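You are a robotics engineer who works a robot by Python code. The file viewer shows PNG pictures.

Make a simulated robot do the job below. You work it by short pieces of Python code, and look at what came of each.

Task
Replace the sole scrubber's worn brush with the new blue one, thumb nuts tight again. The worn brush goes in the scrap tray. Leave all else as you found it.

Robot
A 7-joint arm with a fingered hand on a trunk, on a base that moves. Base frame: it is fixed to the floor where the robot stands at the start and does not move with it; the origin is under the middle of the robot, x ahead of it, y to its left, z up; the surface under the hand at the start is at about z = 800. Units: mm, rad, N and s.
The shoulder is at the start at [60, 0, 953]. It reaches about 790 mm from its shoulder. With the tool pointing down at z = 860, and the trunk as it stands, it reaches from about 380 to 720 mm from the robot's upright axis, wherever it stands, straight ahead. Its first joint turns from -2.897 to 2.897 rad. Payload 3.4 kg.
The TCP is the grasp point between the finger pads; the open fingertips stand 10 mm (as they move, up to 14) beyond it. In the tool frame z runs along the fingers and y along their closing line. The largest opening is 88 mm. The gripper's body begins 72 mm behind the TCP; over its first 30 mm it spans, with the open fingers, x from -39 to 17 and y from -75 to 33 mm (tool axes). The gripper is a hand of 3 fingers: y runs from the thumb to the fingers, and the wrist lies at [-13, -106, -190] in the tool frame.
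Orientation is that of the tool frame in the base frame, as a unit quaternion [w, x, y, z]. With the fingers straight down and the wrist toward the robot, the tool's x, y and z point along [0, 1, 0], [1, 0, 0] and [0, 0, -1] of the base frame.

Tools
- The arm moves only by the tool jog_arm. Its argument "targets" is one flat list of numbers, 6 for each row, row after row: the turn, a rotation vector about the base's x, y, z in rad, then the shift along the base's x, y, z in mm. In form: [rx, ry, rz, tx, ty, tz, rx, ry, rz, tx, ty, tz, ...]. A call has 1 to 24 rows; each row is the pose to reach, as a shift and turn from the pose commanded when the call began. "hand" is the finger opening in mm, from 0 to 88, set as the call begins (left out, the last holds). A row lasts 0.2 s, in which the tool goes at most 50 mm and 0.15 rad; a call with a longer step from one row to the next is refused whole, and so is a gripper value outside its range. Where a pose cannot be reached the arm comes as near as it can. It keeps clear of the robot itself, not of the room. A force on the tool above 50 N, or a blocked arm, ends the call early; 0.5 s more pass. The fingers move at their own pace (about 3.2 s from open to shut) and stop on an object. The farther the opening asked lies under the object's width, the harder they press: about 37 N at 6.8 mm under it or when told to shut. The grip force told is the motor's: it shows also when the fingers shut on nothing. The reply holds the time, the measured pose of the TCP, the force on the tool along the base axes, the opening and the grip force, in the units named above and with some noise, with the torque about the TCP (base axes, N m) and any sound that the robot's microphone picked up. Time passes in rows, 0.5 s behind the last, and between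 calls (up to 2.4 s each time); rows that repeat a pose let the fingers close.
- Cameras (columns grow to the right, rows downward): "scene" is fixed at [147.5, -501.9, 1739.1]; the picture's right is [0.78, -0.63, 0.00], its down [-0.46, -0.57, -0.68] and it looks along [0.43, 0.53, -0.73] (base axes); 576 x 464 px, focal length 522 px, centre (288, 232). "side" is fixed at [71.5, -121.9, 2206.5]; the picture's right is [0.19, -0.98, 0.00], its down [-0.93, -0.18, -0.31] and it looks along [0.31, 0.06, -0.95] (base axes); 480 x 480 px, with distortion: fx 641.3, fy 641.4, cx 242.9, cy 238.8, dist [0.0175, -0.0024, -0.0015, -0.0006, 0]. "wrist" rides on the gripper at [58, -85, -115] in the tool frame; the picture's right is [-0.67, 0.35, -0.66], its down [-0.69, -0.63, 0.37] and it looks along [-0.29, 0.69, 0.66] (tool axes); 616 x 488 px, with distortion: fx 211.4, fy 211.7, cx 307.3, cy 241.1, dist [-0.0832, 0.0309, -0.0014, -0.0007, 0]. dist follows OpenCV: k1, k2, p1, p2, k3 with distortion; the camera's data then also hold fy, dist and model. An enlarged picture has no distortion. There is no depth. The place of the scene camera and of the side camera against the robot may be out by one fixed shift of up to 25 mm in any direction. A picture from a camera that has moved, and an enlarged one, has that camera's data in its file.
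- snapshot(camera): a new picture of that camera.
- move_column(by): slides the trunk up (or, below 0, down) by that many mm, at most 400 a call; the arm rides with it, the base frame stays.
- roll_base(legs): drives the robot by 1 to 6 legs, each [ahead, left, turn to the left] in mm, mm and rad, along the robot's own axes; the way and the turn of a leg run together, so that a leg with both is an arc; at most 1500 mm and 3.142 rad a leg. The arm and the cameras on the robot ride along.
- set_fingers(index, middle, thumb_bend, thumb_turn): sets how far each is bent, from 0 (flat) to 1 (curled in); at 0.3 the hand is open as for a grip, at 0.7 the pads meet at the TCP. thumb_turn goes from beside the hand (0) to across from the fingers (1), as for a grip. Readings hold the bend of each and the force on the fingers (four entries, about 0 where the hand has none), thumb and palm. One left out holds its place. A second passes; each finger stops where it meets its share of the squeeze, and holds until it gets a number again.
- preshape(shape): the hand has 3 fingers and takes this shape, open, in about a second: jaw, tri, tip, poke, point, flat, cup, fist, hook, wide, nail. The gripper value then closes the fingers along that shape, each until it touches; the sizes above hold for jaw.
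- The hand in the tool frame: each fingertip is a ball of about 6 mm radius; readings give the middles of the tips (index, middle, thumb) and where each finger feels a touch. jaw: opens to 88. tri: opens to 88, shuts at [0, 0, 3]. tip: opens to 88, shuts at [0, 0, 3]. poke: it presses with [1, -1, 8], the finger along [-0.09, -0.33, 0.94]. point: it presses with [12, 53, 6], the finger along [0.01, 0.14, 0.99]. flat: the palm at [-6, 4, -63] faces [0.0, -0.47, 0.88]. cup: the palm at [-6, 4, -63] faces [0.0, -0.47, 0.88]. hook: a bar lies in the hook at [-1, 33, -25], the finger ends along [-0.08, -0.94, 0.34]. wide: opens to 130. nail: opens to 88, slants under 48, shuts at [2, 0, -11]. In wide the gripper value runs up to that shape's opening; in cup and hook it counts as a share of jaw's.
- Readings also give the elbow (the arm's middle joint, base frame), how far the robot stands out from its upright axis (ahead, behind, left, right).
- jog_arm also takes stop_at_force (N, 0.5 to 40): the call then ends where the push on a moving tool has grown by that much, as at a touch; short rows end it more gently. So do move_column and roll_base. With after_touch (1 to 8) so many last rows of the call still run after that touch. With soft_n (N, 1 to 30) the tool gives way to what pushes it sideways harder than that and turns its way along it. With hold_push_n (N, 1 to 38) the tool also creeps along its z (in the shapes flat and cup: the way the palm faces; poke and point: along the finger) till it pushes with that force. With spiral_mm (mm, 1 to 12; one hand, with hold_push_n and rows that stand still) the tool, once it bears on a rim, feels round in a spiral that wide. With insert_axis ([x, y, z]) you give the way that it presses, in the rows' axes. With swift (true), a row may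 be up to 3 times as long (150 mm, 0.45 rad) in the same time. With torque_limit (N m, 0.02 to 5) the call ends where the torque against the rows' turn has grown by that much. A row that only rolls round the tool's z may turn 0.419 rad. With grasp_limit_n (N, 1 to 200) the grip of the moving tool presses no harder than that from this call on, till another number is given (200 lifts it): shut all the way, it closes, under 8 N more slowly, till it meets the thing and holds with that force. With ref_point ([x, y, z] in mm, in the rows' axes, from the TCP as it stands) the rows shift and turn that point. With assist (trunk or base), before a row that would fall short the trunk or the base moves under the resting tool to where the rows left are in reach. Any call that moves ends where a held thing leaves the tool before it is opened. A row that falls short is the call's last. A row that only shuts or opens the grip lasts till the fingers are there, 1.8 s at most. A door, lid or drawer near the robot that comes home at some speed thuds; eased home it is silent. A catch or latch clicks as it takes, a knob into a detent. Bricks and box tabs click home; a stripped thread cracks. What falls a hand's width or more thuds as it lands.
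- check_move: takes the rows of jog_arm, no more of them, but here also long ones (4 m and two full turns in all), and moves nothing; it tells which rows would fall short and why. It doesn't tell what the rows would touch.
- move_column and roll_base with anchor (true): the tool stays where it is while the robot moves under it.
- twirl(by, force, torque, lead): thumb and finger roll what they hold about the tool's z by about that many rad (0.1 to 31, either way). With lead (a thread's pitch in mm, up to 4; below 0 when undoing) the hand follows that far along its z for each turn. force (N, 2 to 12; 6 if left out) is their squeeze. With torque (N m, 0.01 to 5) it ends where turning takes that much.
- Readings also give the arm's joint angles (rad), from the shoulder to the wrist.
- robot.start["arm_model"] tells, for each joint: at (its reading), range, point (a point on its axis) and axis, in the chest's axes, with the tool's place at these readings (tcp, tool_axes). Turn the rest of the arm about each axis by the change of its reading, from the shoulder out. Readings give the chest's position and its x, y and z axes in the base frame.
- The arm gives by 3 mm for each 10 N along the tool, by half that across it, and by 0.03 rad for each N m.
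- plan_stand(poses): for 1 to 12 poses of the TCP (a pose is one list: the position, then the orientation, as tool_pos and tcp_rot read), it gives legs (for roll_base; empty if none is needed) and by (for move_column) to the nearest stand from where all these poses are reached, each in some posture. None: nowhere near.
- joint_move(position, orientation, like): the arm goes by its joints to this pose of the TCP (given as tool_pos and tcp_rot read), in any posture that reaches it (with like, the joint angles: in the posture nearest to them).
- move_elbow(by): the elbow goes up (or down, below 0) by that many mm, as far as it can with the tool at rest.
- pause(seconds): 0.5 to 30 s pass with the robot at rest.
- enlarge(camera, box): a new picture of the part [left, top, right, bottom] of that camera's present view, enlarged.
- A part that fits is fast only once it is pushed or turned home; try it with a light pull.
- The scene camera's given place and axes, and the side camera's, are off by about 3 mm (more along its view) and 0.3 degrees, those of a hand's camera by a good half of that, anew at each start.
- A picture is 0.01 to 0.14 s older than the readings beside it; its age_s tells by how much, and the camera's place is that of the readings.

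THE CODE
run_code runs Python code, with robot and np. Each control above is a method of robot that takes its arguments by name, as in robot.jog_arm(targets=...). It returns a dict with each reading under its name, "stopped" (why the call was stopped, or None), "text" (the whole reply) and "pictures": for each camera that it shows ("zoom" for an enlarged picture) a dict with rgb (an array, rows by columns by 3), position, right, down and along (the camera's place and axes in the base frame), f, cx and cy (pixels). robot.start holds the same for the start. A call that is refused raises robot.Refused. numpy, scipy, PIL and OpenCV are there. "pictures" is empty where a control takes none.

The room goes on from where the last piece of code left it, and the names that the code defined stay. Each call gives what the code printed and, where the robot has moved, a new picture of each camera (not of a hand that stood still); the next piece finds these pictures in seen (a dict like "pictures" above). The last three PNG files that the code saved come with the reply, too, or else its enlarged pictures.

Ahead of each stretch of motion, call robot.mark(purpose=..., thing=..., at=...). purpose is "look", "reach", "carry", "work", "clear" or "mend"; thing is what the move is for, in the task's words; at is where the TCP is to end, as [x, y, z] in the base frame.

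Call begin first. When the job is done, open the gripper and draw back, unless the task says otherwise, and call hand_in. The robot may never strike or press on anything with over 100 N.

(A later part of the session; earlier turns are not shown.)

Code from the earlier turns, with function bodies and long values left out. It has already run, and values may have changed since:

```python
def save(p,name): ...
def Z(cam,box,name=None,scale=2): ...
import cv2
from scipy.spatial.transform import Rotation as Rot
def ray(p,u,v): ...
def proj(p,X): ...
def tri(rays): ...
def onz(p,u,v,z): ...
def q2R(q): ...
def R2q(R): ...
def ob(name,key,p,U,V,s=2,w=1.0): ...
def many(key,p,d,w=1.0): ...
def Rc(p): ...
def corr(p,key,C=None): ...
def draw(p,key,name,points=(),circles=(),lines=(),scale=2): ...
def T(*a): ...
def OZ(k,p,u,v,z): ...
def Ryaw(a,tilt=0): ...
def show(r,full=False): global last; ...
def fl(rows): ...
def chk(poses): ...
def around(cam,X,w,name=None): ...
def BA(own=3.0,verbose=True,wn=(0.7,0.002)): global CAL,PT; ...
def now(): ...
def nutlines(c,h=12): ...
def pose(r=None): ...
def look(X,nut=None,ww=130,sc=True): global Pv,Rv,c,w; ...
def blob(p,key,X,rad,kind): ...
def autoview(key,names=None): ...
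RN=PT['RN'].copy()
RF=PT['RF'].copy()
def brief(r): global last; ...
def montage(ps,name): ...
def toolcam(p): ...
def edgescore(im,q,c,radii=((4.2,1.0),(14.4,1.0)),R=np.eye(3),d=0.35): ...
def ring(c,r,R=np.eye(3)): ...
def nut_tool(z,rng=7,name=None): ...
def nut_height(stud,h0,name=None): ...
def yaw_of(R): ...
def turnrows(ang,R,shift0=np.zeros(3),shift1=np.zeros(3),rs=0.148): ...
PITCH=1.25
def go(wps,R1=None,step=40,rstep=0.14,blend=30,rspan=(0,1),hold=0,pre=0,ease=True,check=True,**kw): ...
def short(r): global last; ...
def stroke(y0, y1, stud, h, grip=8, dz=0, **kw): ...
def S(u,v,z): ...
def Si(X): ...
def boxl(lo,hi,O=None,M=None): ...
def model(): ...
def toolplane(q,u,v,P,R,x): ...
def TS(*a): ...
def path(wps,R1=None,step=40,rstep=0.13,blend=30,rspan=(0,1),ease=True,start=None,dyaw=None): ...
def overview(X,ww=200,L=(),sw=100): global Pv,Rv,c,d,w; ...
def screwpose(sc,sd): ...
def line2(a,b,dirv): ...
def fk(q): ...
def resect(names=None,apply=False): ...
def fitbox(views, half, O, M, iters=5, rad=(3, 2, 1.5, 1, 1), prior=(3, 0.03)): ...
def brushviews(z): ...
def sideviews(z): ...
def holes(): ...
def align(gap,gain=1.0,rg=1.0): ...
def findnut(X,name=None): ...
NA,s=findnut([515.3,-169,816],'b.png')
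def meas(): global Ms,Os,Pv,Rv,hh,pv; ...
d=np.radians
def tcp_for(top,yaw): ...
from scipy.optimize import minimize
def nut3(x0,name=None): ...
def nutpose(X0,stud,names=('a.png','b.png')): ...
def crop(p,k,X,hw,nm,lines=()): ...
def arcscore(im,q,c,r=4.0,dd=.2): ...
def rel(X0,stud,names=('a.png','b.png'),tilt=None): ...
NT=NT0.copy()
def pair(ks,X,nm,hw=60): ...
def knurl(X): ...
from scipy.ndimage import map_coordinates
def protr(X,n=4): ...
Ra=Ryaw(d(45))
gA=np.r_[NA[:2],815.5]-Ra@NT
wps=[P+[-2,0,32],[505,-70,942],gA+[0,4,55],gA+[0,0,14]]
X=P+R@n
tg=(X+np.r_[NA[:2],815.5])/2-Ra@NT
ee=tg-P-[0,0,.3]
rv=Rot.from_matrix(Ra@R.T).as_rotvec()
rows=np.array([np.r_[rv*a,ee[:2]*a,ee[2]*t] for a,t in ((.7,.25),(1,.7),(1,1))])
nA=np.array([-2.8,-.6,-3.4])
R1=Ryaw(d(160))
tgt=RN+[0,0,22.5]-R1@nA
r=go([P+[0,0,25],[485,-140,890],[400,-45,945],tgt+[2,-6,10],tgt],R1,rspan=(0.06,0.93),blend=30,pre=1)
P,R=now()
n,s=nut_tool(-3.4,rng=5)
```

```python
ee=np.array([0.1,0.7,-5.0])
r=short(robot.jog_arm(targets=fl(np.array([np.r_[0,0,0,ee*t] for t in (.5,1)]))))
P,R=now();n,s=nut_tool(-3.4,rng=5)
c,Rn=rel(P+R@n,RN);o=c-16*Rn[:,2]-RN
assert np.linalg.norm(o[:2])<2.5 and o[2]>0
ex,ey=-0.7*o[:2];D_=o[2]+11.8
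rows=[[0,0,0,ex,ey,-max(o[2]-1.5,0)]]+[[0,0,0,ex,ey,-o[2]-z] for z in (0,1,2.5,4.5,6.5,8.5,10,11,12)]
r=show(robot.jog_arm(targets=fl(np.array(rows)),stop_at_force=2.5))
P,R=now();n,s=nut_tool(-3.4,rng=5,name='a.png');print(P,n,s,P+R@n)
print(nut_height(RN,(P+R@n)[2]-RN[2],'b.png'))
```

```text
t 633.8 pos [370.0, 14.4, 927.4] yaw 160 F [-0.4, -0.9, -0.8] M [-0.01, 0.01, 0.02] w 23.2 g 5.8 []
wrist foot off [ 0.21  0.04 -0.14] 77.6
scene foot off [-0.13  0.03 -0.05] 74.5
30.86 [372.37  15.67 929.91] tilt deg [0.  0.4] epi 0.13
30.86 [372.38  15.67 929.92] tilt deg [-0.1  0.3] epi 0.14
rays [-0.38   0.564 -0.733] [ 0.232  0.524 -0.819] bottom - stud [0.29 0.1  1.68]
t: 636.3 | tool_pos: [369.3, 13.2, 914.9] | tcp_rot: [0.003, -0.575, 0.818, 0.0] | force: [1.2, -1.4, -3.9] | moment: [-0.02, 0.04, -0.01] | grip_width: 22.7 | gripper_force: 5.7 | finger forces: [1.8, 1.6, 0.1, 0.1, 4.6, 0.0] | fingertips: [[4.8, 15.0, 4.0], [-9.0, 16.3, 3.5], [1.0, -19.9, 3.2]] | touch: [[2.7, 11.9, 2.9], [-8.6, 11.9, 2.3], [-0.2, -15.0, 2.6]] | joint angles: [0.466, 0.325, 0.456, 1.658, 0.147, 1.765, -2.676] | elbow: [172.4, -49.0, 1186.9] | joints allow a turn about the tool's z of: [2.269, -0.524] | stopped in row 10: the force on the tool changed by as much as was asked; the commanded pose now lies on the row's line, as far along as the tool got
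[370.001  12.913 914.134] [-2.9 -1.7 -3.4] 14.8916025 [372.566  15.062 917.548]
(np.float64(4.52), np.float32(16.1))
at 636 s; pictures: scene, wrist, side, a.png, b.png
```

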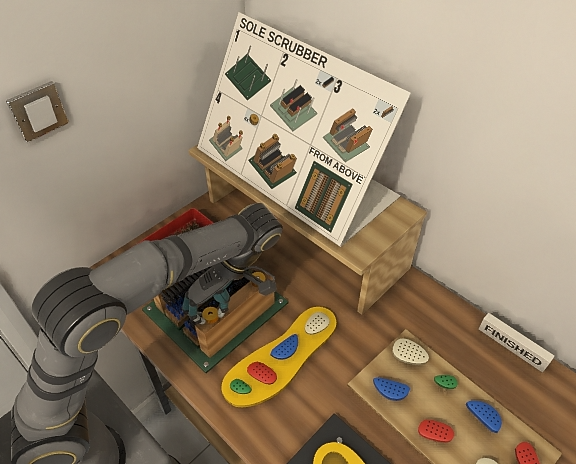

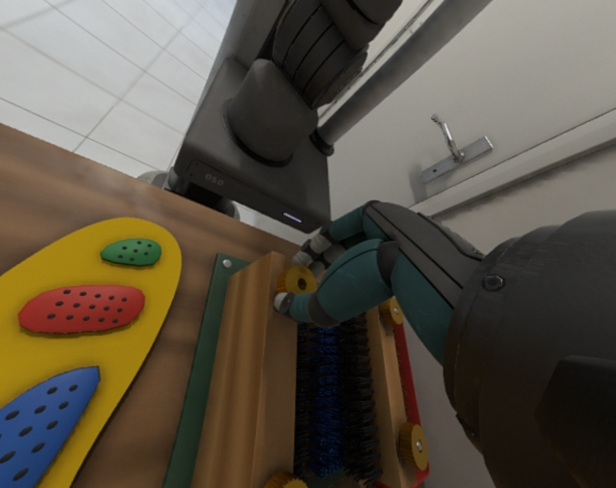

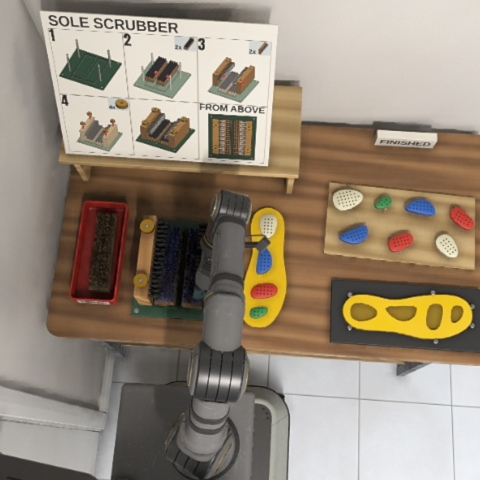

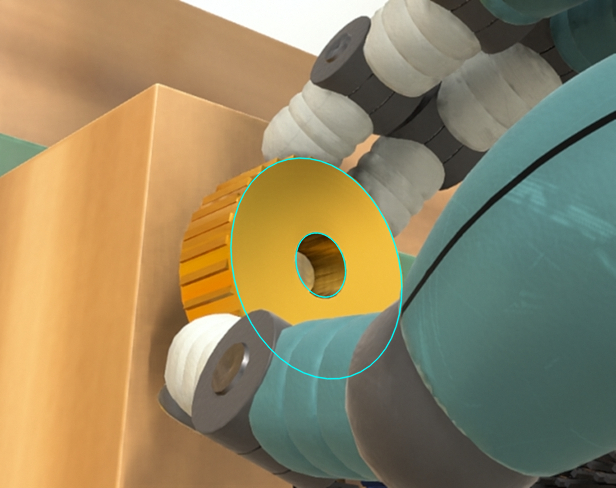

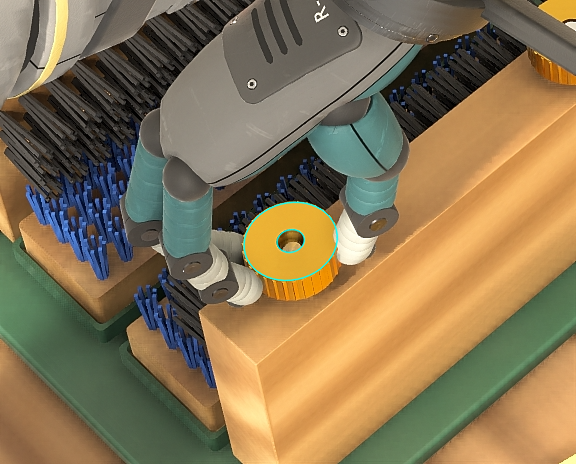

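```python
robot.mark(purpose='work',thing='thumb nut',at=[372,16,910])
P,R=now();a=d(-9-yaw_of(R))
rows=turnrows(a,R,np.array([.2,0,-.4]),[.5,0,PITCH*a/6.283-.5])
t=robot.check_move(targets=fl(rows))['text'];assert t.startswith('every'),t
r=short(robot.jog_arm(targets=fl(rows),torque_limit=0.15));print(r['joint angles'],r['elbow'])
hh=nut_height(RN,4,'b.png');print('h',hh,r['stopped'])
h=4.2
if not r['stopped'] and hh[0]<4.3:
    r=stroke(162,-7,RN,h,torque_limit=0.15)
    hh=nut_height(RN,h-.6,'b.png');print('h',hh,r['stopped']);h-=.58
print(nut_tool(NT[2],rng=5,name='a.png'))
```

```text
t 642.0 pos [373.4, 19.8, 913.7] yaw -9 F [1.5, 0.9, 0.4] M [-0.01, -0.07, 0.02] w 22.0 g 5.6 []
[0.515, -0.546, 0.506, 2.457, 0.15, 0.55, 0.195] [-31.6, 29.6, 1189.8]
h (np.float64(4.2), np.float32(15.7)) None
  t 648.0 pos [370.1, 13.6, 913.6] yaw 162 F [-0.2, -0.7, 0.8] M [0.0, 0.0, 0.05] w 38.1 g 0.0 []
 centre err [-0.4  1.1  0. ] score 14.7 nut top in tool -4.1
  t 654.0 pos [373.6, 18.4, 912.8] yaw -7 F [1.6, -1.9, 1.0] M [0.0, -0.01, 0.03] w 23.5 g 7.5 []
h (np.float64(3.6), np.float32(15.7)) None
(array([-3.1,  1.1, -2.8]), np.float32(15.098574))
at 654 s; pictures: scene, wrist, side, b.png, a.png
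```

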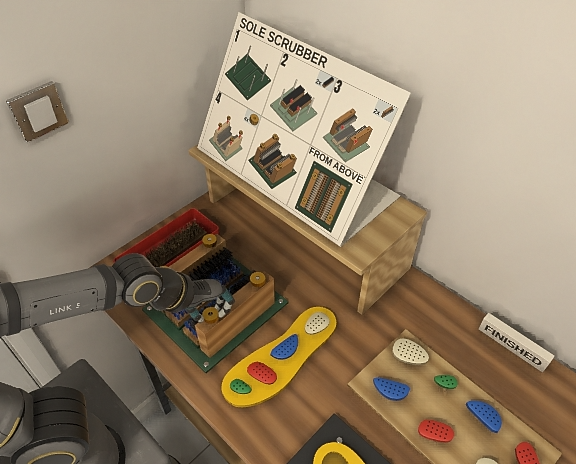

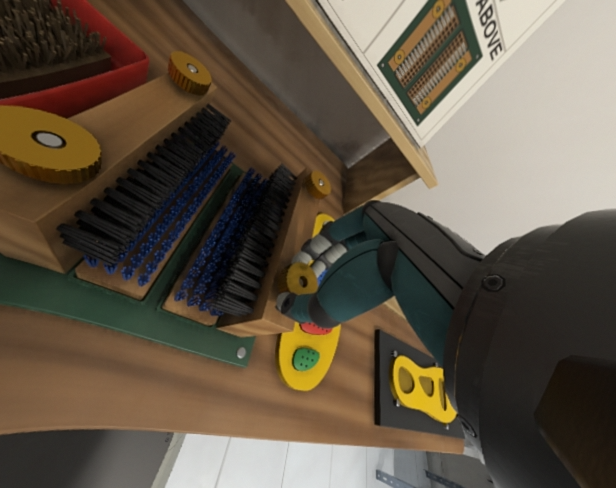

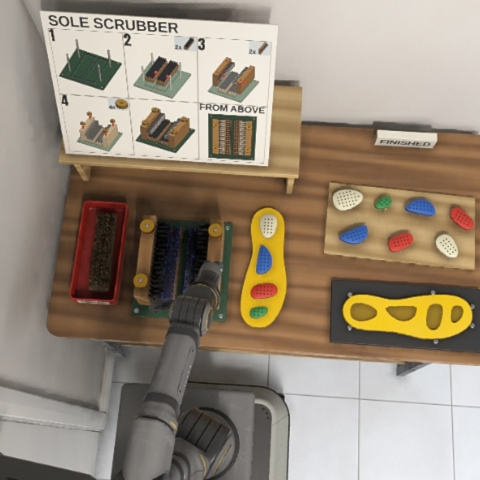

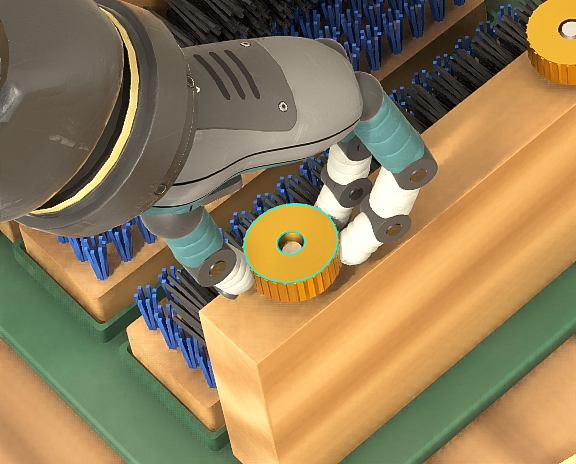

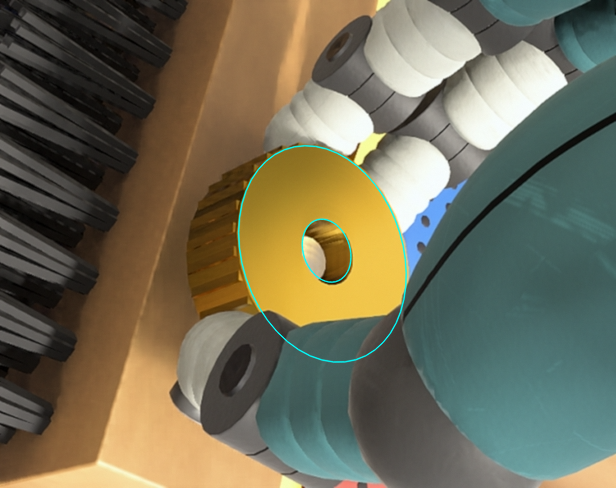

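```python
h=3.8
for i in range(6):
    r=stroke(162,-7,RN,h,dz=0.5 if i==0 else 0,torque_limit=0.15)
    hh=nut_height(RN,h-.6,'b.png');print('h',hh,r['stopped']);h-=.58
    if r['stopped'] or hh[0]<0.3 or hh[0]>h+.4: break
print(nut_tool(NT[2],rng=5,name='a.png'));print(protr(RN)[1:],r['joint angles'])
chk([(tcp_for(RN,-25),Ryaw(d(-25))),(tcp_for(RN,-45),Ryaw(d(-45))),(tcp_for(RN,-70),Ryaw(d(-70)))])
```

```text
t 659.9 pos [370.1, 14.5, 912.7] yaw 162 F [1.0, -0.4, 0.1] M [-0.01, 0.0, -0.01] w 38.4 g 0.0 []
 centre err [-0.5  0.7  0. ] score 15.8 nut top in tool -3.9
  t 666.1 pos [373.2, 19.7, 912.0] yaw -7 F [3.6, 2.6, -0.1] M [0.0, 0.0, 0.07] w 22.3 g 8.0 []
h (np.float64(3.0), np.float32(15.8)) None
  t 672.0 pos [369.9, 14.3, 912.5] yaw 162 F [0.9, 0.4, 0.0] M [-0.02, 0.0, 0.05] w 36.8 g 0.0 []
 centre err [-0.6  0.7  0. ] score 14.7 nut top in tool -4.2
  t 677.9 pos [371.8, 18.3, 912.0] yaw -7 F [2.5, -0.9, -0.4] M [-0.02, -0.04, 0.05] w 21.1 g 7.9 []
h (np.float64(2.42), np.float32(15.6)) None
  t 684.0 pos [369.6, 16.4, 911.6] yaw 162 F [0.9, 0.1, 0.0] M [0.05, -0.02, -0.01] w 36.8 g 0.1 []
 centre err [ 0.  -0.9  0. ] score 15.4 nut top in tool -4.3
  t 689.9 pos [372.8, 18.1, 911.0] yaw -7 F [4.0, -4.9, 0.9] M [0.01, -0.1, 0.03] w 20.9 g 8.6 []
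h (np.float64(1.84), np.float32(16.6)) None
  t 696.0 pos [370.2, 14.4, 912.0] yaw 162 F [0.6, -1.1, 0.1] M [0.0, 0.01, 0.04] w 38.0 g 0.0 []
 centre err [-0.2  0.7  0. ] score 16.0 nut top in tool -3.8
  t 702.2 pos [375.2, 20.0, 910.6] yaw -7 F [2.8, 2.9, -0.2] M [-0.03, -0.04, 0.05] w 21.7 g 8.4 []
h (np.float64(1.41), np.float32(16.6)) None
  t 708.1 pos [369.9, 15.4, 909.2] yaw 162 F [0.2, -0.8, -0.6] M [-0.03, -0.03, -0.01] w 37.3 g 0.0 []
 centre err [0.  0.1 0. ] score 15.2 nut top in tool -5.7
  t 714.0 pos [373.3, 18.6, 910.3] yaw -7 F [2.4, -2.1, 0.2] M [0.04, -0.05, 0.02] w 19.1 g 7.8 []
h (np.float64(0.58), np.float32(16.7)) None
  t 719.8 pos [370.1, 15.1, 909.1] yaw 162 F [-0.6, 0.4, 0.5] M [0.01, 0.0, 0.0] w 38.8 g 0.0 []
 centre err [-0.4  0.6  0. ] score 14.9 nut top in tool -4.9
  t 725.9 pos [371.4, 17.6, 909.0] yaw -7 F [2.5, -5.4, 0.5] M [-0.04, -0.02, 0.03] w 23.9 g 8.0 []
h (np.float64(0.1), np.float32(16.8)) None
(array([-2.3,  2.2, -2.8]), np.float32(15.071421))
(np.float64(-0.6), array([-0.2 , -0.15,  3.06]), array([-0.05,  0.23,  4.28])) [0.356, -0.51, 0.368, 2.477, 0.026, 0.518, 0.257]
every row is in reach
fingertips at the last pose, as now bent (base frame): [[384.0, 4.0, 908.0], [370.0, 0.0, 908.0], [368.0, 35.0, 909.0]]
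at 726 s; pictures: scene, wrist, side, b.png, a.png
```

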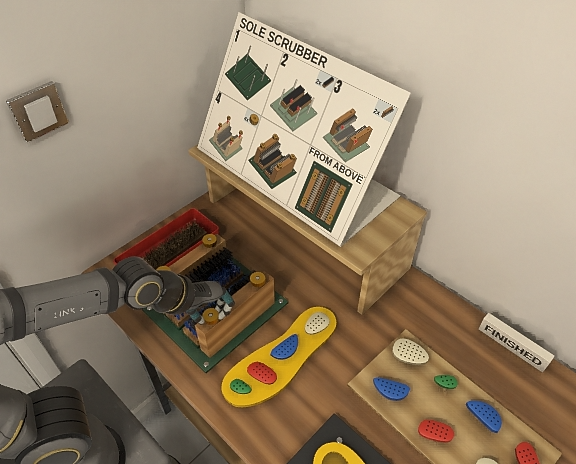

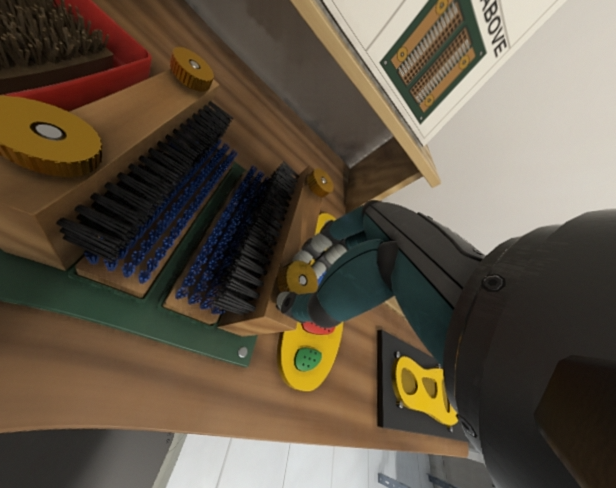

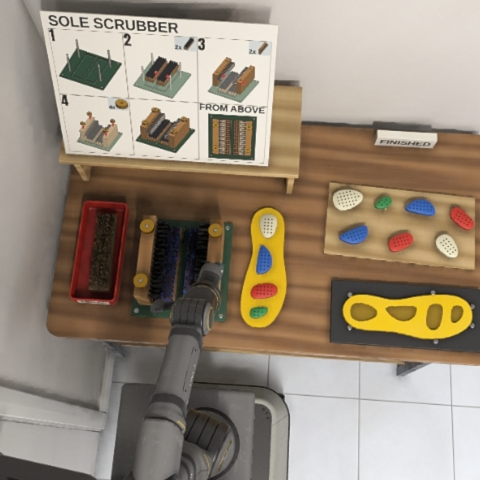

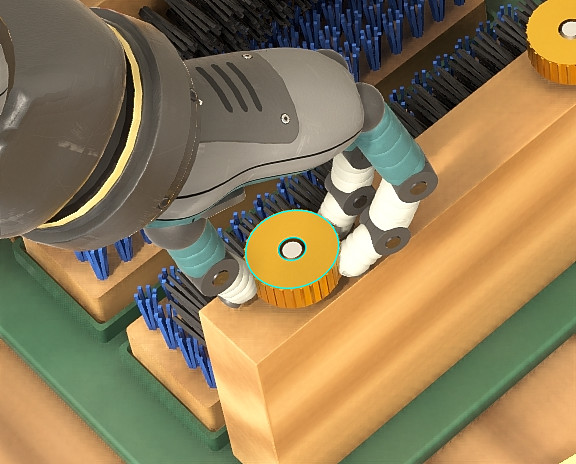

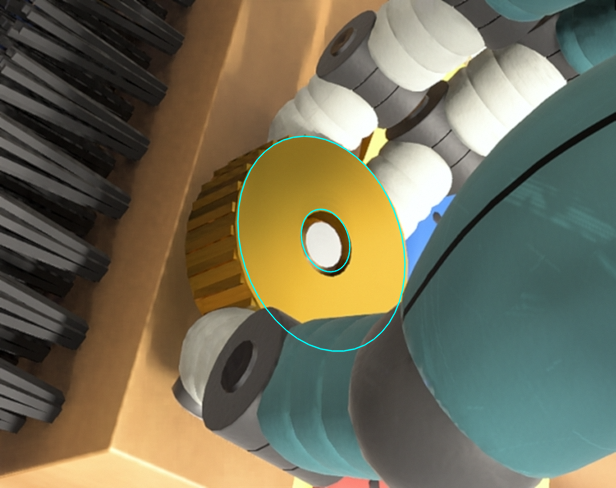

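```python
r=stroke(163,-6,RN,0.3,grip=20,dz=1.2,torque_limit=0.3)
print(r['stopped'],'h',nut_height(RN,0),protr(RN)[1],knurl(RN)[1:])
if not r['stopped'] and r['moment'][2]<.28:
    need=np.clip((0.32-r['moment'][2])/0.0045,10,40)
    P,R=now();rows=turnrows(d(-need),R,rs=0.06)
    t=robot.check_move(targets=fl(rows))['text'];assert t.startswith('every'),t
    r=show(robot.jog_arm(targets=fl(rows),torque_limit=round(float(max(0.36-r['moment'][2],.1)),2)))
    print('h',nut_height(RN,0),protr(RN)[1],knurl(RN)[1:])
print(nut_height(RN,0,'b.png'),nut_tool(NT[2],rng=6,name='a.png'))
```

```text
t 732.3 pos [370.9, 14.9, 910.6] yaw 163 F [0.7, -0.1, -0.3] M [0.0, 0.01, 0.02] w 38.6 g 0.0 []
 centre err [ 0.9 -1.4  0. ] score 16.0 nut top in tool -3.1
  t 738.6 pos [373.6, 17.6, 910.1] yaw -6 F [3.4, -5.1, -0.4] M [0.01, -0.03, 0.03] w 18.9 g 19.9 []
None h (np.float64(-0.5), np.float32(16.3)) 0.101 (np.float64(8.9), 194)
t: 742.0 | tool_pos: [374.6, 16.0, 911.3] | tcp_rot: [0.001, 0.927, 0.376, 0.0] | force: [-0.2, -2.5, 0.3] | moment: [-0.06, 0.0, 0.06] | grip_width: 18.8 | gripper_force: 19.7 | finger forces: [13.1, 7.9, 0.0, 0.1, 17.5, 0.0] | fingertips: [[5.9, 14.4, 3.8], [-8.6, 14.4, 3.2], [-1.1, -20.0, 1.6]] | touch: [[4.1, 12.1, 2.5], [-8.2, 11.5, 3.1], [0.0, -15.7, 2.2]] | joint angles: [0.73, -0.478, 0.887, 2.318, -0.271, 0.834, 1.237] | elbow: [-5.6, 51.9, 1191.3] | joints allow a turn about the tool's z of: [2.618, -3.665]
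h (np.float64(-0.6), np.float32(16.2)) 0.232 (np.float64(4.5), 53)
(np.float64(-0.6), np.float32(16.2)) (array([-0.7, -1.6, -2.8]), np.float32(14.899075))
at 742 s; pictures: scene, wrist, side, b.png, a.png
```

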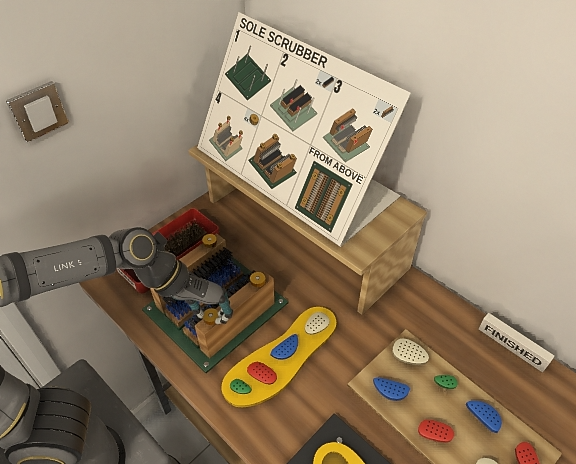

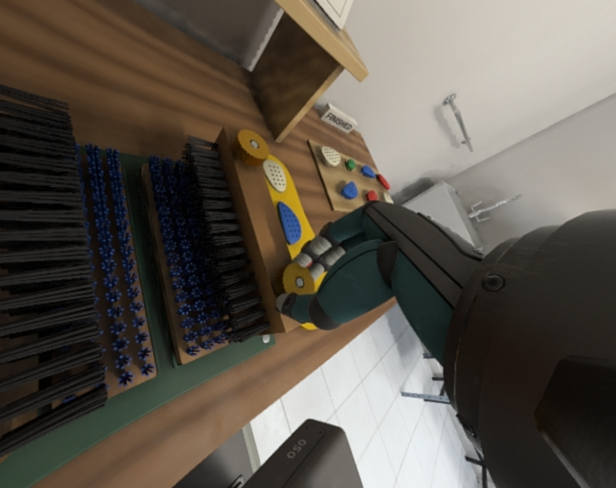

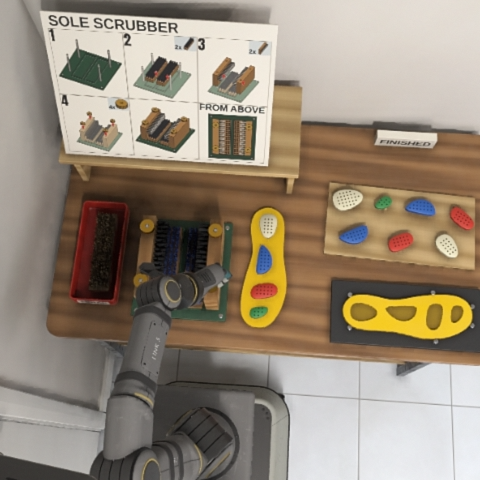

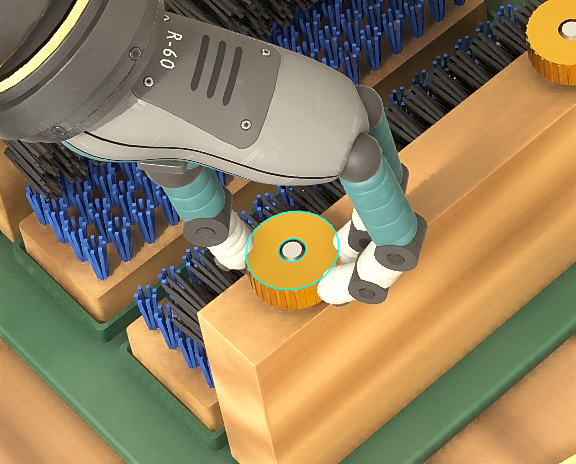

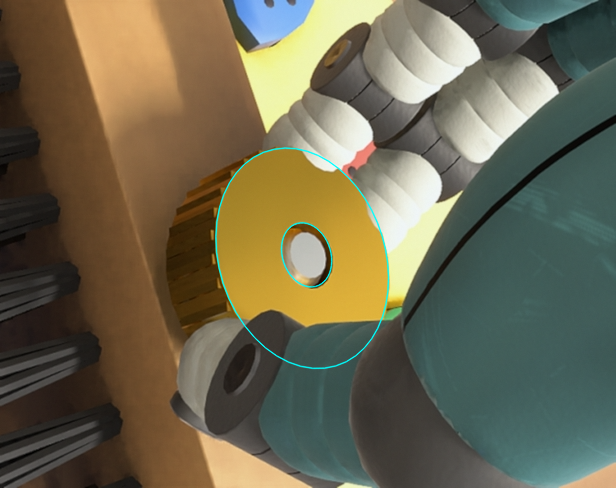

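```python
P,R=now();rows=turnrows(d(-60),R,np.zeros(3),[0,0,-.2],rs=0.065)
t=robot.check_move(targets=fl(rows))['text'];assert t.startswith('every'),t
r=show(robot.jog_arm(targets=fl(rows),torque_limit=0.27))
print('h',nut_height(RN,0),protr(RN)[1],knurl(RN)[1:],yaw_of(now()[1]))
print(nut_height(RN,0,'b.png'),nut_tool(NT[2],rng=6,name='a.png'))
```

```text
t: 747.8 | tool_pos: [377.5, 13.7, 910.5] | tcp_rot: [-0.001, 0.996, -0.093, 0.0] | force: [2.6, -3.4, -0.2] | moment: [-0.02, 0.0, 0.23] | grip_width: 18.8 | gripper_force: 19.9 | finger forces: [12.4, 11.0, 0.0, 0.0, 16.3, 0.0] | fingertips: [[4.6, 12.4, 1.4], [-8.0, 14.7, 3.2], [-1.2, -19.3, 2.4]] | touch: [[3.0, 8.7, 2.2], [-7.7, 12.0, 2.8], [-1.0, -15.0, 2.4]] | joint angles: [1.588, -0.466, 1.667, 1.929, -0.14, 1.403, 1.955] | elbow: [84.5, 94.6, 1183.6] | joints allow a turn about the tool's z of: [1.571, -4.538] | stopped in row 17: the torque grew by the amount asked; the commanded pose is now the measured one
h (np.float64(-0.65), np.float32(8.5)) 2.114 (np.float64(6.4), 150) -100.64273913000865
(np.float64(-0.65), np.float32(8.5)) (array([-4.8, -1.8, -2.8]), np.float32(15.381634))
at 748 s; pictures: scene, wrist, side, b.png, a.png
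```

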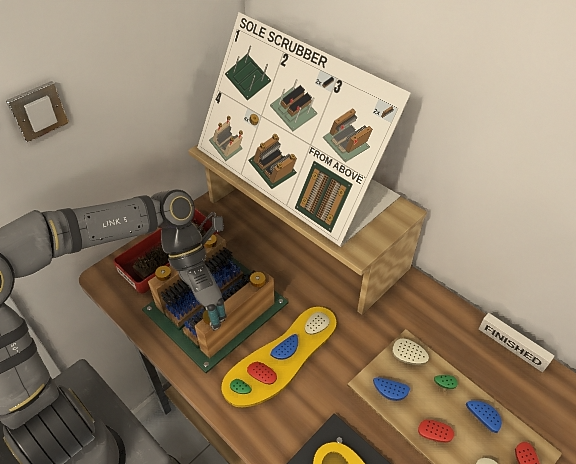

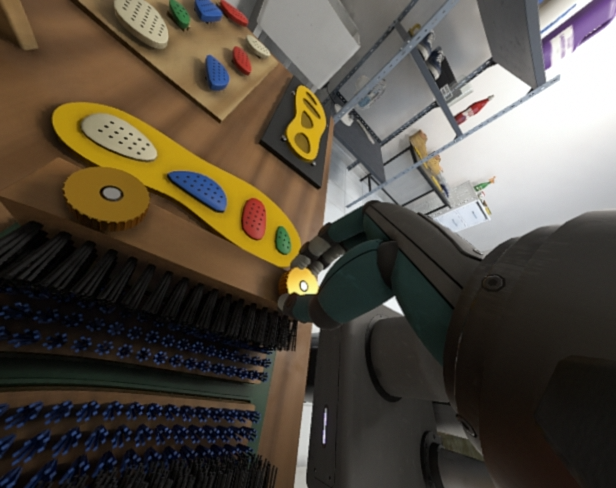

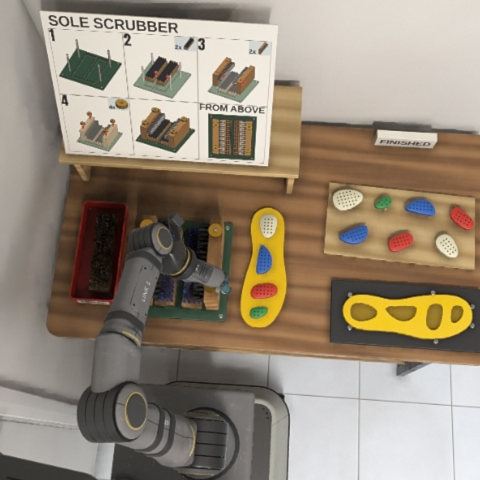

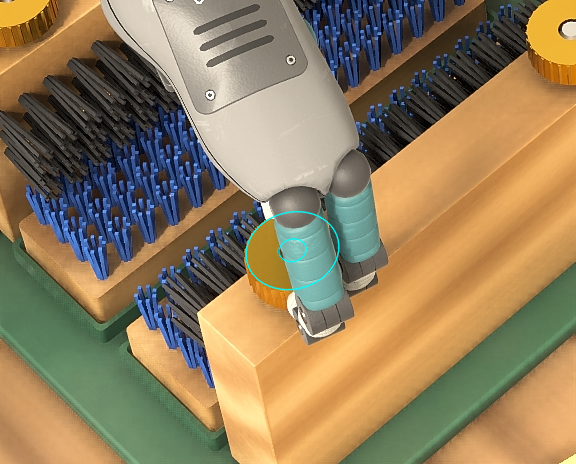

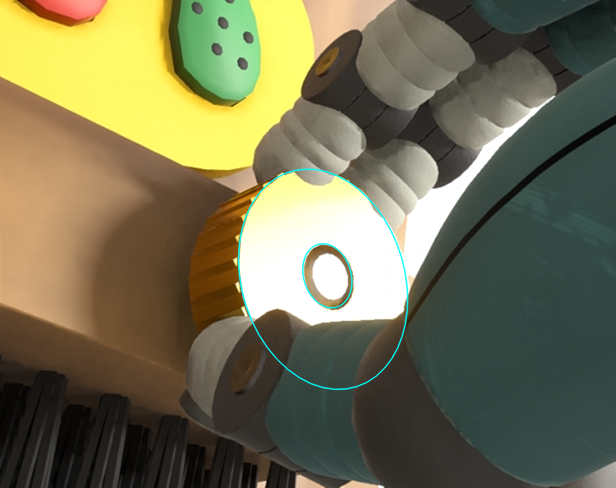

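```python
for nm in ('LN','RF','RN'): print(nm,knurl(PT[nm])[1:])
k0=around('scene',RN,96)
P,R=now();rows=turnrows(d(-9),R,rs=0.06)
r=show(robot.jog_arm(targets=fl(rows),torque_limit=0.16))
k1,ph,am=knurl(RN);print(ph,am);pair([k0,k1],RN,'b.png')
```

```text
LN (np.float64(10.7), 126)
RF (np.float64(7.2), 132)
RN (np.float64(6.4), 149)
t: 749.1 | tool_pos: [377.7, 9.9, 911.0] | tcp_rot: [0.0, 0.985, -0.171, 0.002] | force: [6.2, -12.9, -1.0] | moment: [-0.05, -0.05, 0.11] | grip_width: 15.4 | gripper_force: 20.3 | finger forces: [6.0, 8.3, 0.0, 0.1, 5.7, 0.1] | fingertips: [[5.2, 7.4, 0.5], [-10.4, 13.3, 2.5], [10.1, -1.2, -3.7]] | touch: [[3.5, 3.6, 1.2], [-10.1, 9.4, 2.6], [5.9, -2.7, -0.8]] | joint angles: [1.7, -0.531, 1.712, 1.871, -0.059, 1.48, 2.011] | elbow: [99.4, 107.7, 1173.8] | joints allow a turn about the tool's z of: [1.396, -4.712]
3.2 74
at 749 s; pictures: scene, wrist, side, b.png
```

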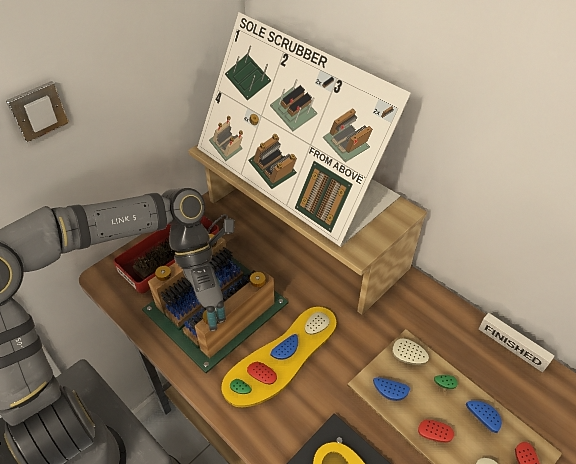

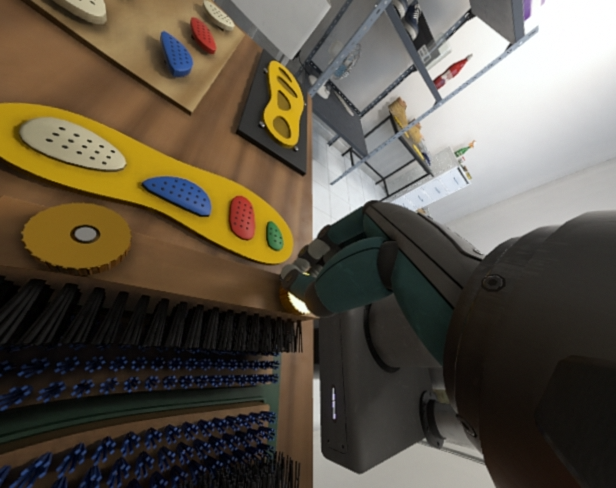

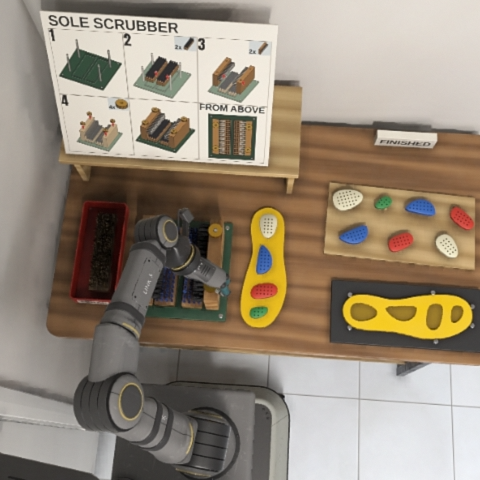

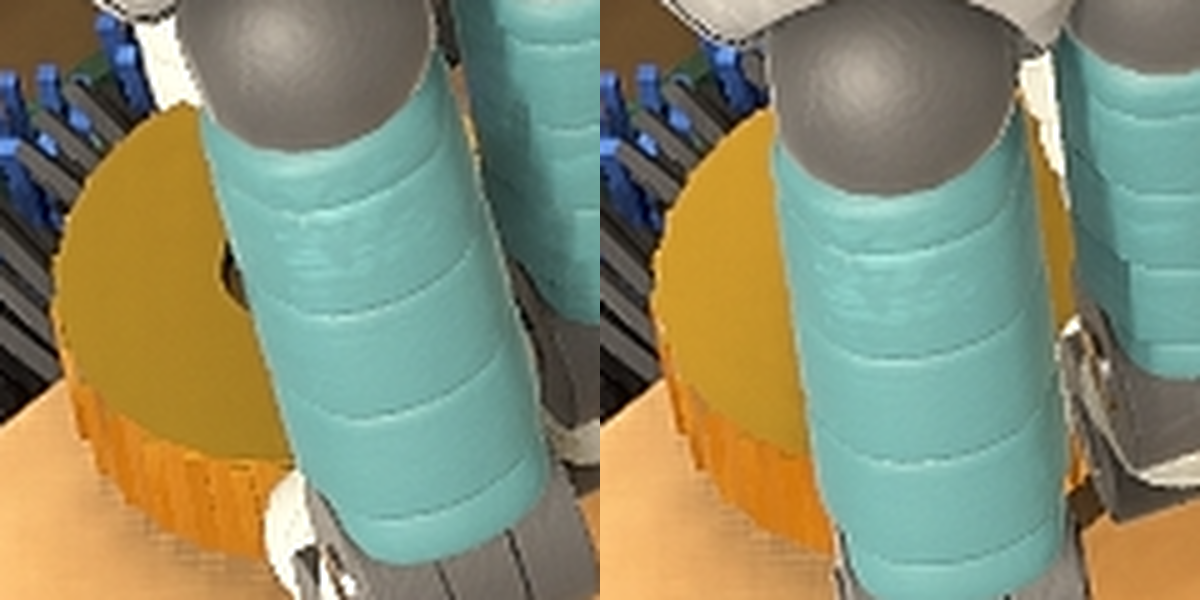

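```python
P,R=now()
away=R@np.array([7.,2,0])
robot.mark(purpose='clear',thing='thumb nut',at=(P+away+[0,0,30]).round().tolist())
rows=np.array([np.r_[0,0,0,away*a+[0,0,z]] for a,z in ((.45,0),(.9,1),(1,4),(1,12),(1,23),(1,30))])
r=show(robot.jog_arm(targets=fl(rows),hand=50))
print(nut_height(RN,0,'b.png'),protr(RN)[1:],knurl(RN)[1:])
w=around('wrist',RN,103);draw(w,'wrist','a.png')
```

```text
t: 750.9 | tool_pos: [382.1, 10.3, 939.6] | tcp_rot: [-0.001, 0.985, -0.17, 0.001] | force: [-0.7, -0.6, -0.1] | moment: [-0.02, 0.02, 0.0] | grip_width: 49.8 | gripper_force: 0.2 | finger forces: [0.0, 0.0, 0.1, 0.1, 0.0, 0.1] | fingertips: [[4.8, 30.4, 3.4], [-10.3, 31.2, 2.6], [-0.2, -31.7, 1.9]] | joint angles: [1.7, -0.515, 1.676, 1.792, -0.077, 1.56, 1.972] | elbow: [92.7, 103.4, 1173.8] | joints allow a turn about the tool's z of: [1.222, -4.887]
(np.float64(-0.35), np.float32(9.3)) (np.float64(0.877), array([-2.24,  1.5 ,  0.52]), array([-1.4 ,  0.47,  3.1 ])) (np.float64(11.3), 124)
at 751 s; pictures: scene, wrist, side, b.png, a.png
```

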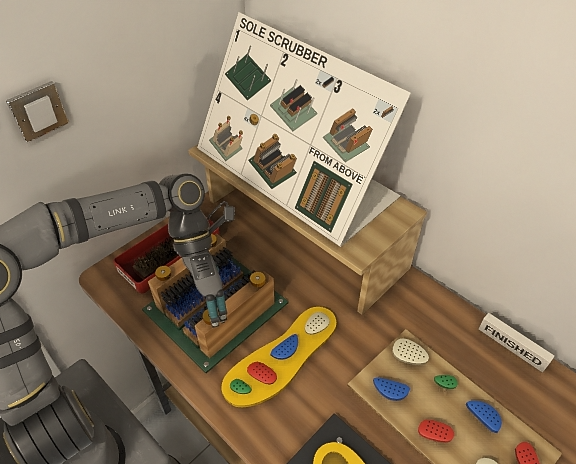

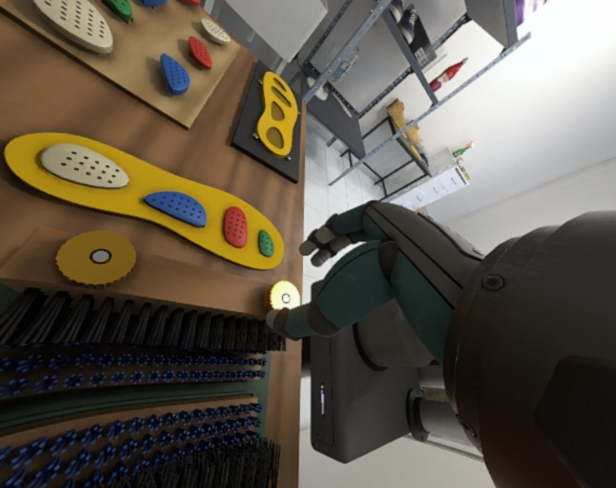

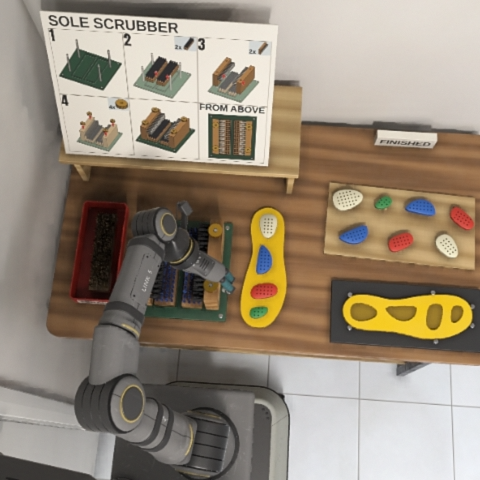

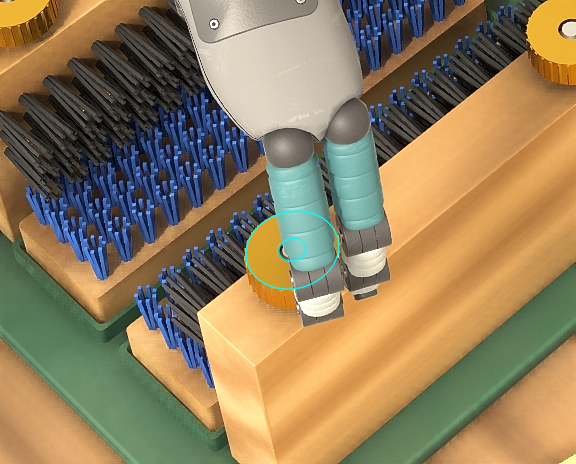

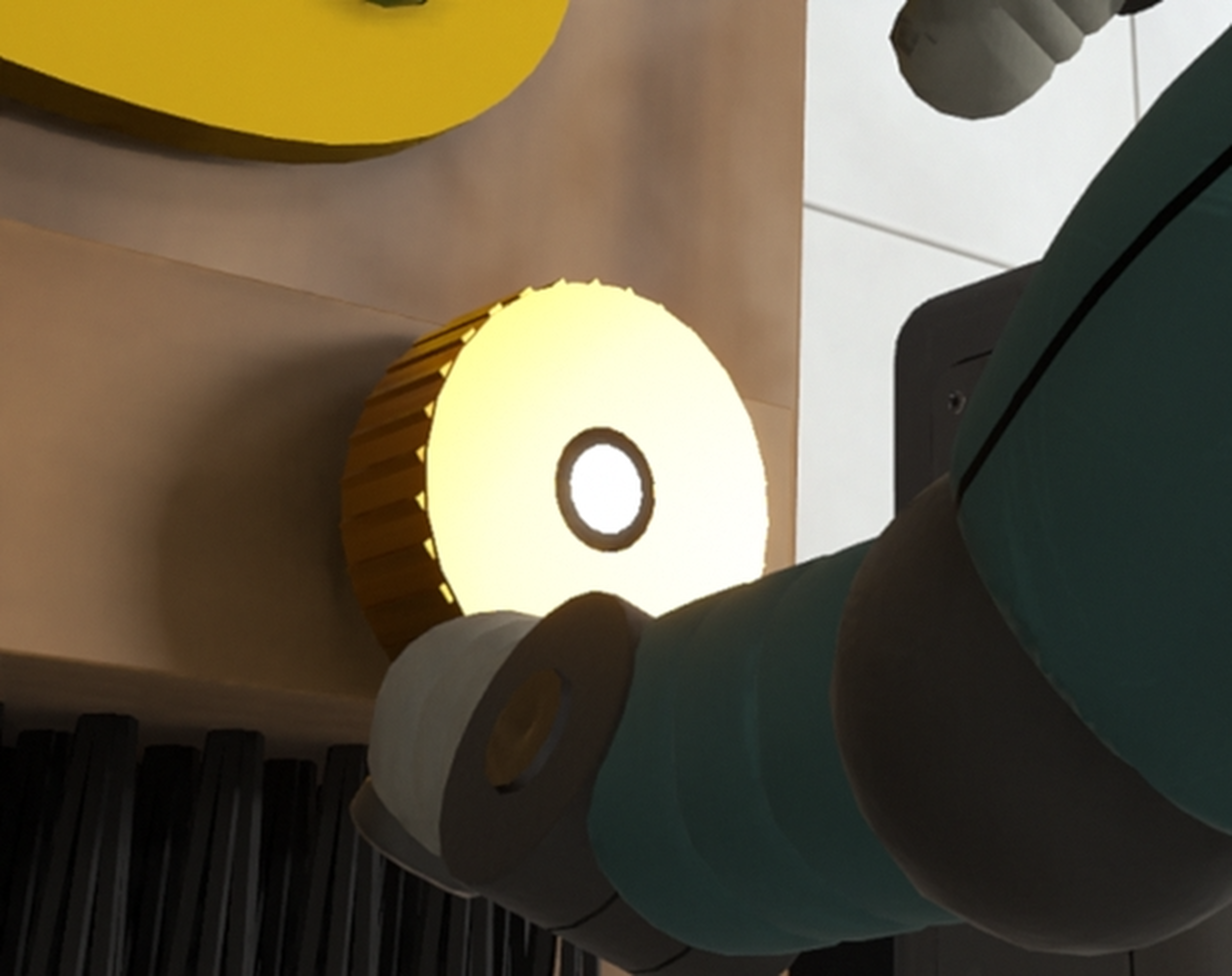

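```python
def protr2(X,cam='wrist',w=103,n=4,nm=None):
    ims=[]
    for i in range(n):
        k=around(cam,X,w);q=corr(k,cam);ims.append(np.asarray(k['rgb']).astype(np.float64))
    im=np.mean(ims,0);g=cv2.GaussianBlur(im,(0,0),.7)
    def samp(Pp,ch): 
        uv=proj(q,Pp)-.5;return map_coordinates(ch,[uv[:,1],uv[:,0]],order=3,prefilter=False)
    def fit(ch,r0,sg):
        f=lambda x:-sg*np.mean(samp(ring(X+[x[0],x[1],0],x[2]-.15),ch)-samp(ring(X+[x[0],x[1],0],x[2]+.15),ch))
        x0=min(([a,b,r0] for a in np.arange(-3,3.1,.2) for b in np.arange(-3,3.1,.2)),key=f)
        return minimize(f,x0,method='Nelder-Mead',options=dict(xatol=.001,initial_simplex=np.vstack([x0,x0+np.eye(3)*.1]))).x
    a=fit(g[...,2],3.05,1);b=fit(g[...,0],4.25,-1)
    v=X-q['position'];dz=(a-b)[:2]@v[:2]/(v[:2]@v[:2])*-v[2];lat=np.cross(v[:2]/np.linalg.norm(v[:2]),(a-b)[:2])
    if nm:
        k=dict(k);k['rgb']=im;c=X+[b[0],b[1],0]
        draw(k,cam,nm,lines=[[c+r*np.array([np.cos(d(t)),np.sin(d(t)),0]) for r in (11,13)] for t in range(0,360,12)])
    return round(dz,3),round(float(lat),3),a.round(2),b.round(2)
print('RN',protr2(RN,nm='a.png'));print('RF',protr2(RF,w=120,nm='b.png'))
```

```text
RN (np.float64(0.095), 0.002, array([0.97, 1.19, 3.05]), array([1.03, 1.23, 4.29]))
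RF (np.float64(0.138), -0.001, array([1.  , 0.88, 3.02]), array([0.98, 0.92, 4.32]))
at 751 s; pictures: a.png, b.png
```

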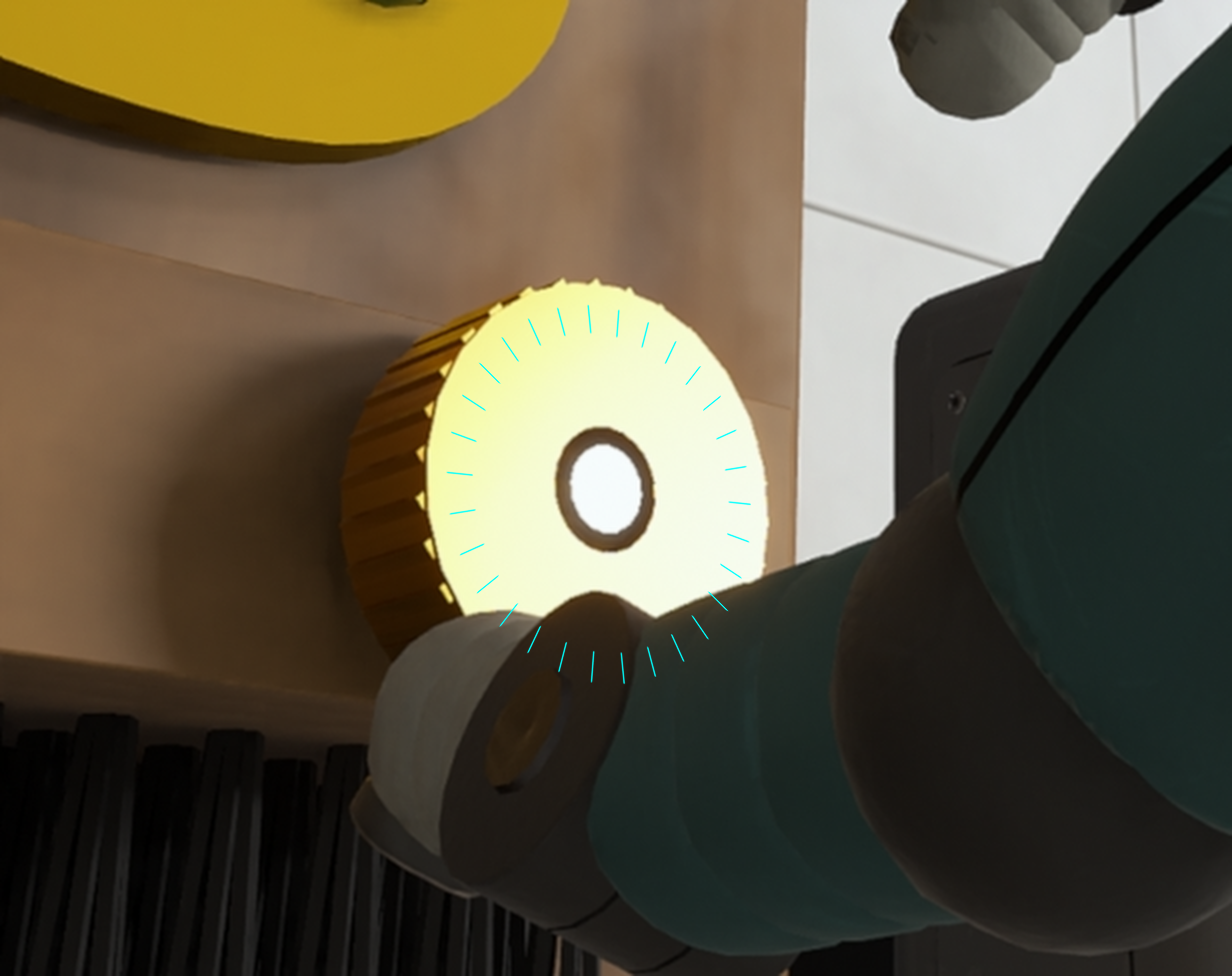

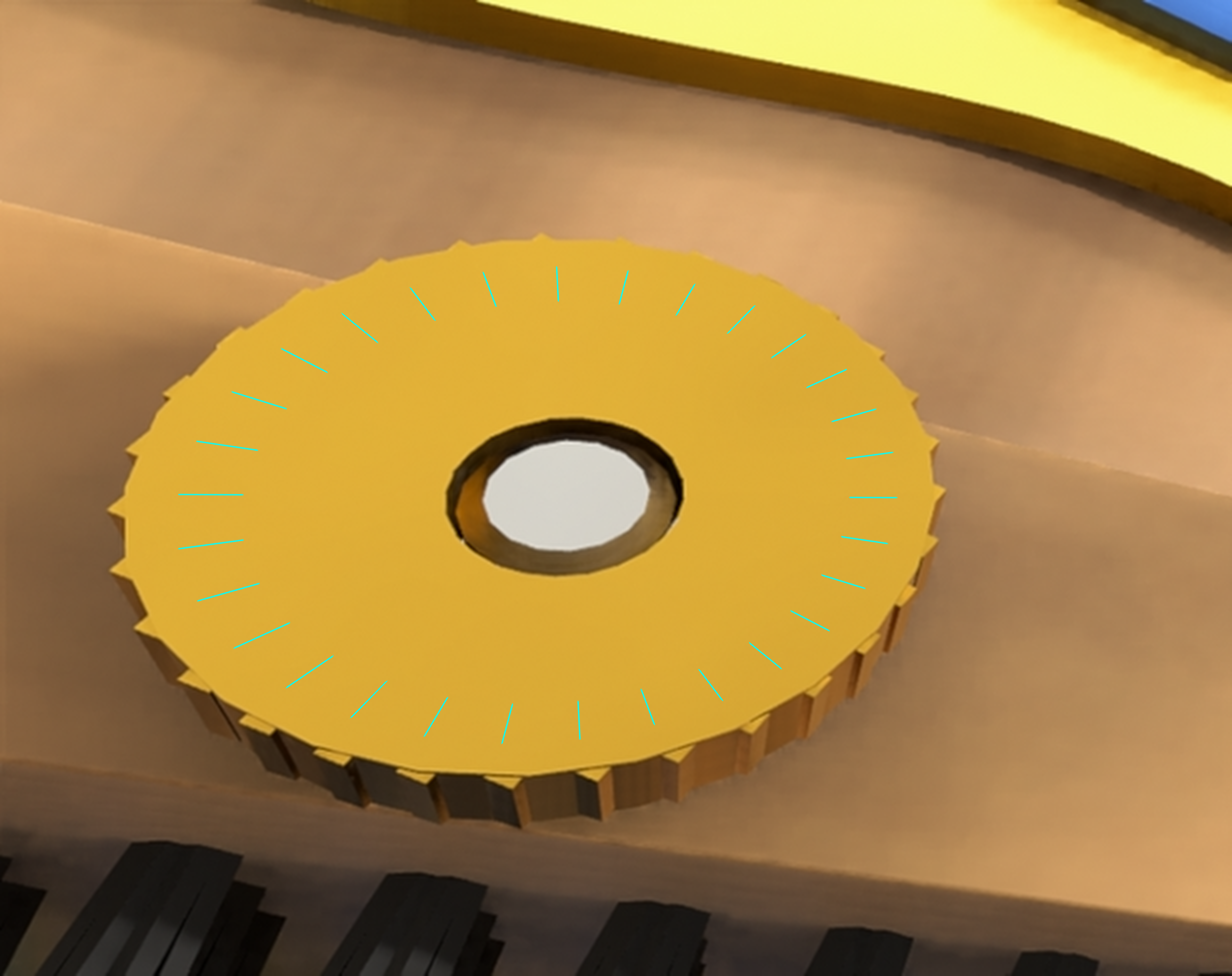

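```python
import warnings;warnings.filterwarnings('ignore')
p=robot.snapshot(camera='wrist')['pictures']['wrist']
for nm in ('LN','LF'): print(nm,proj(corr(p,'wrist'),PT[nm]))
print('RN wrist',[protr2(RN,w=w_,n=2)[:2] for w_ in (103,108,114,121)])
print('RF wrist',[protr2(RF,w=w_,n=2)[:2] for w_ in (103,108,114)])
for nm in ('LN','RF'): print(nm,'scene',[protr2(PT[nm],'scene',w=w_,n=2)[:2] for w_ in (96,99,103,107)])
```

```text
LN [269.793 606.586]
LF [-12315.848  15923.108]
RN wrist [(np.float64(0.094), 0.002), (np.float64(0.099), -0.005), (np.float64(0.1), 0.004), (np.float64(0.106), 0.008)]
RF wrist [(np.float64(0.126), -0.004), (np.float64(0.128), -0.002), (np.float64(0.128), -0.002)]
LN scene [(np.float64(0.064), 0.003), (np.float64(0.083), -0.016), (np.float64(0.04), 0.012), (np.float64(-0.007), 0.017)]
RF scene [(np.float64(0.131), 0.012), (np.float64(0.145), 0.003), (np.float64(0.133), 0.012), (np.float64(0.058), -0.003)]
at 751 s; pictures: 1097_zoom.png, 1099_zoom.png, 1101_zoom.png
```

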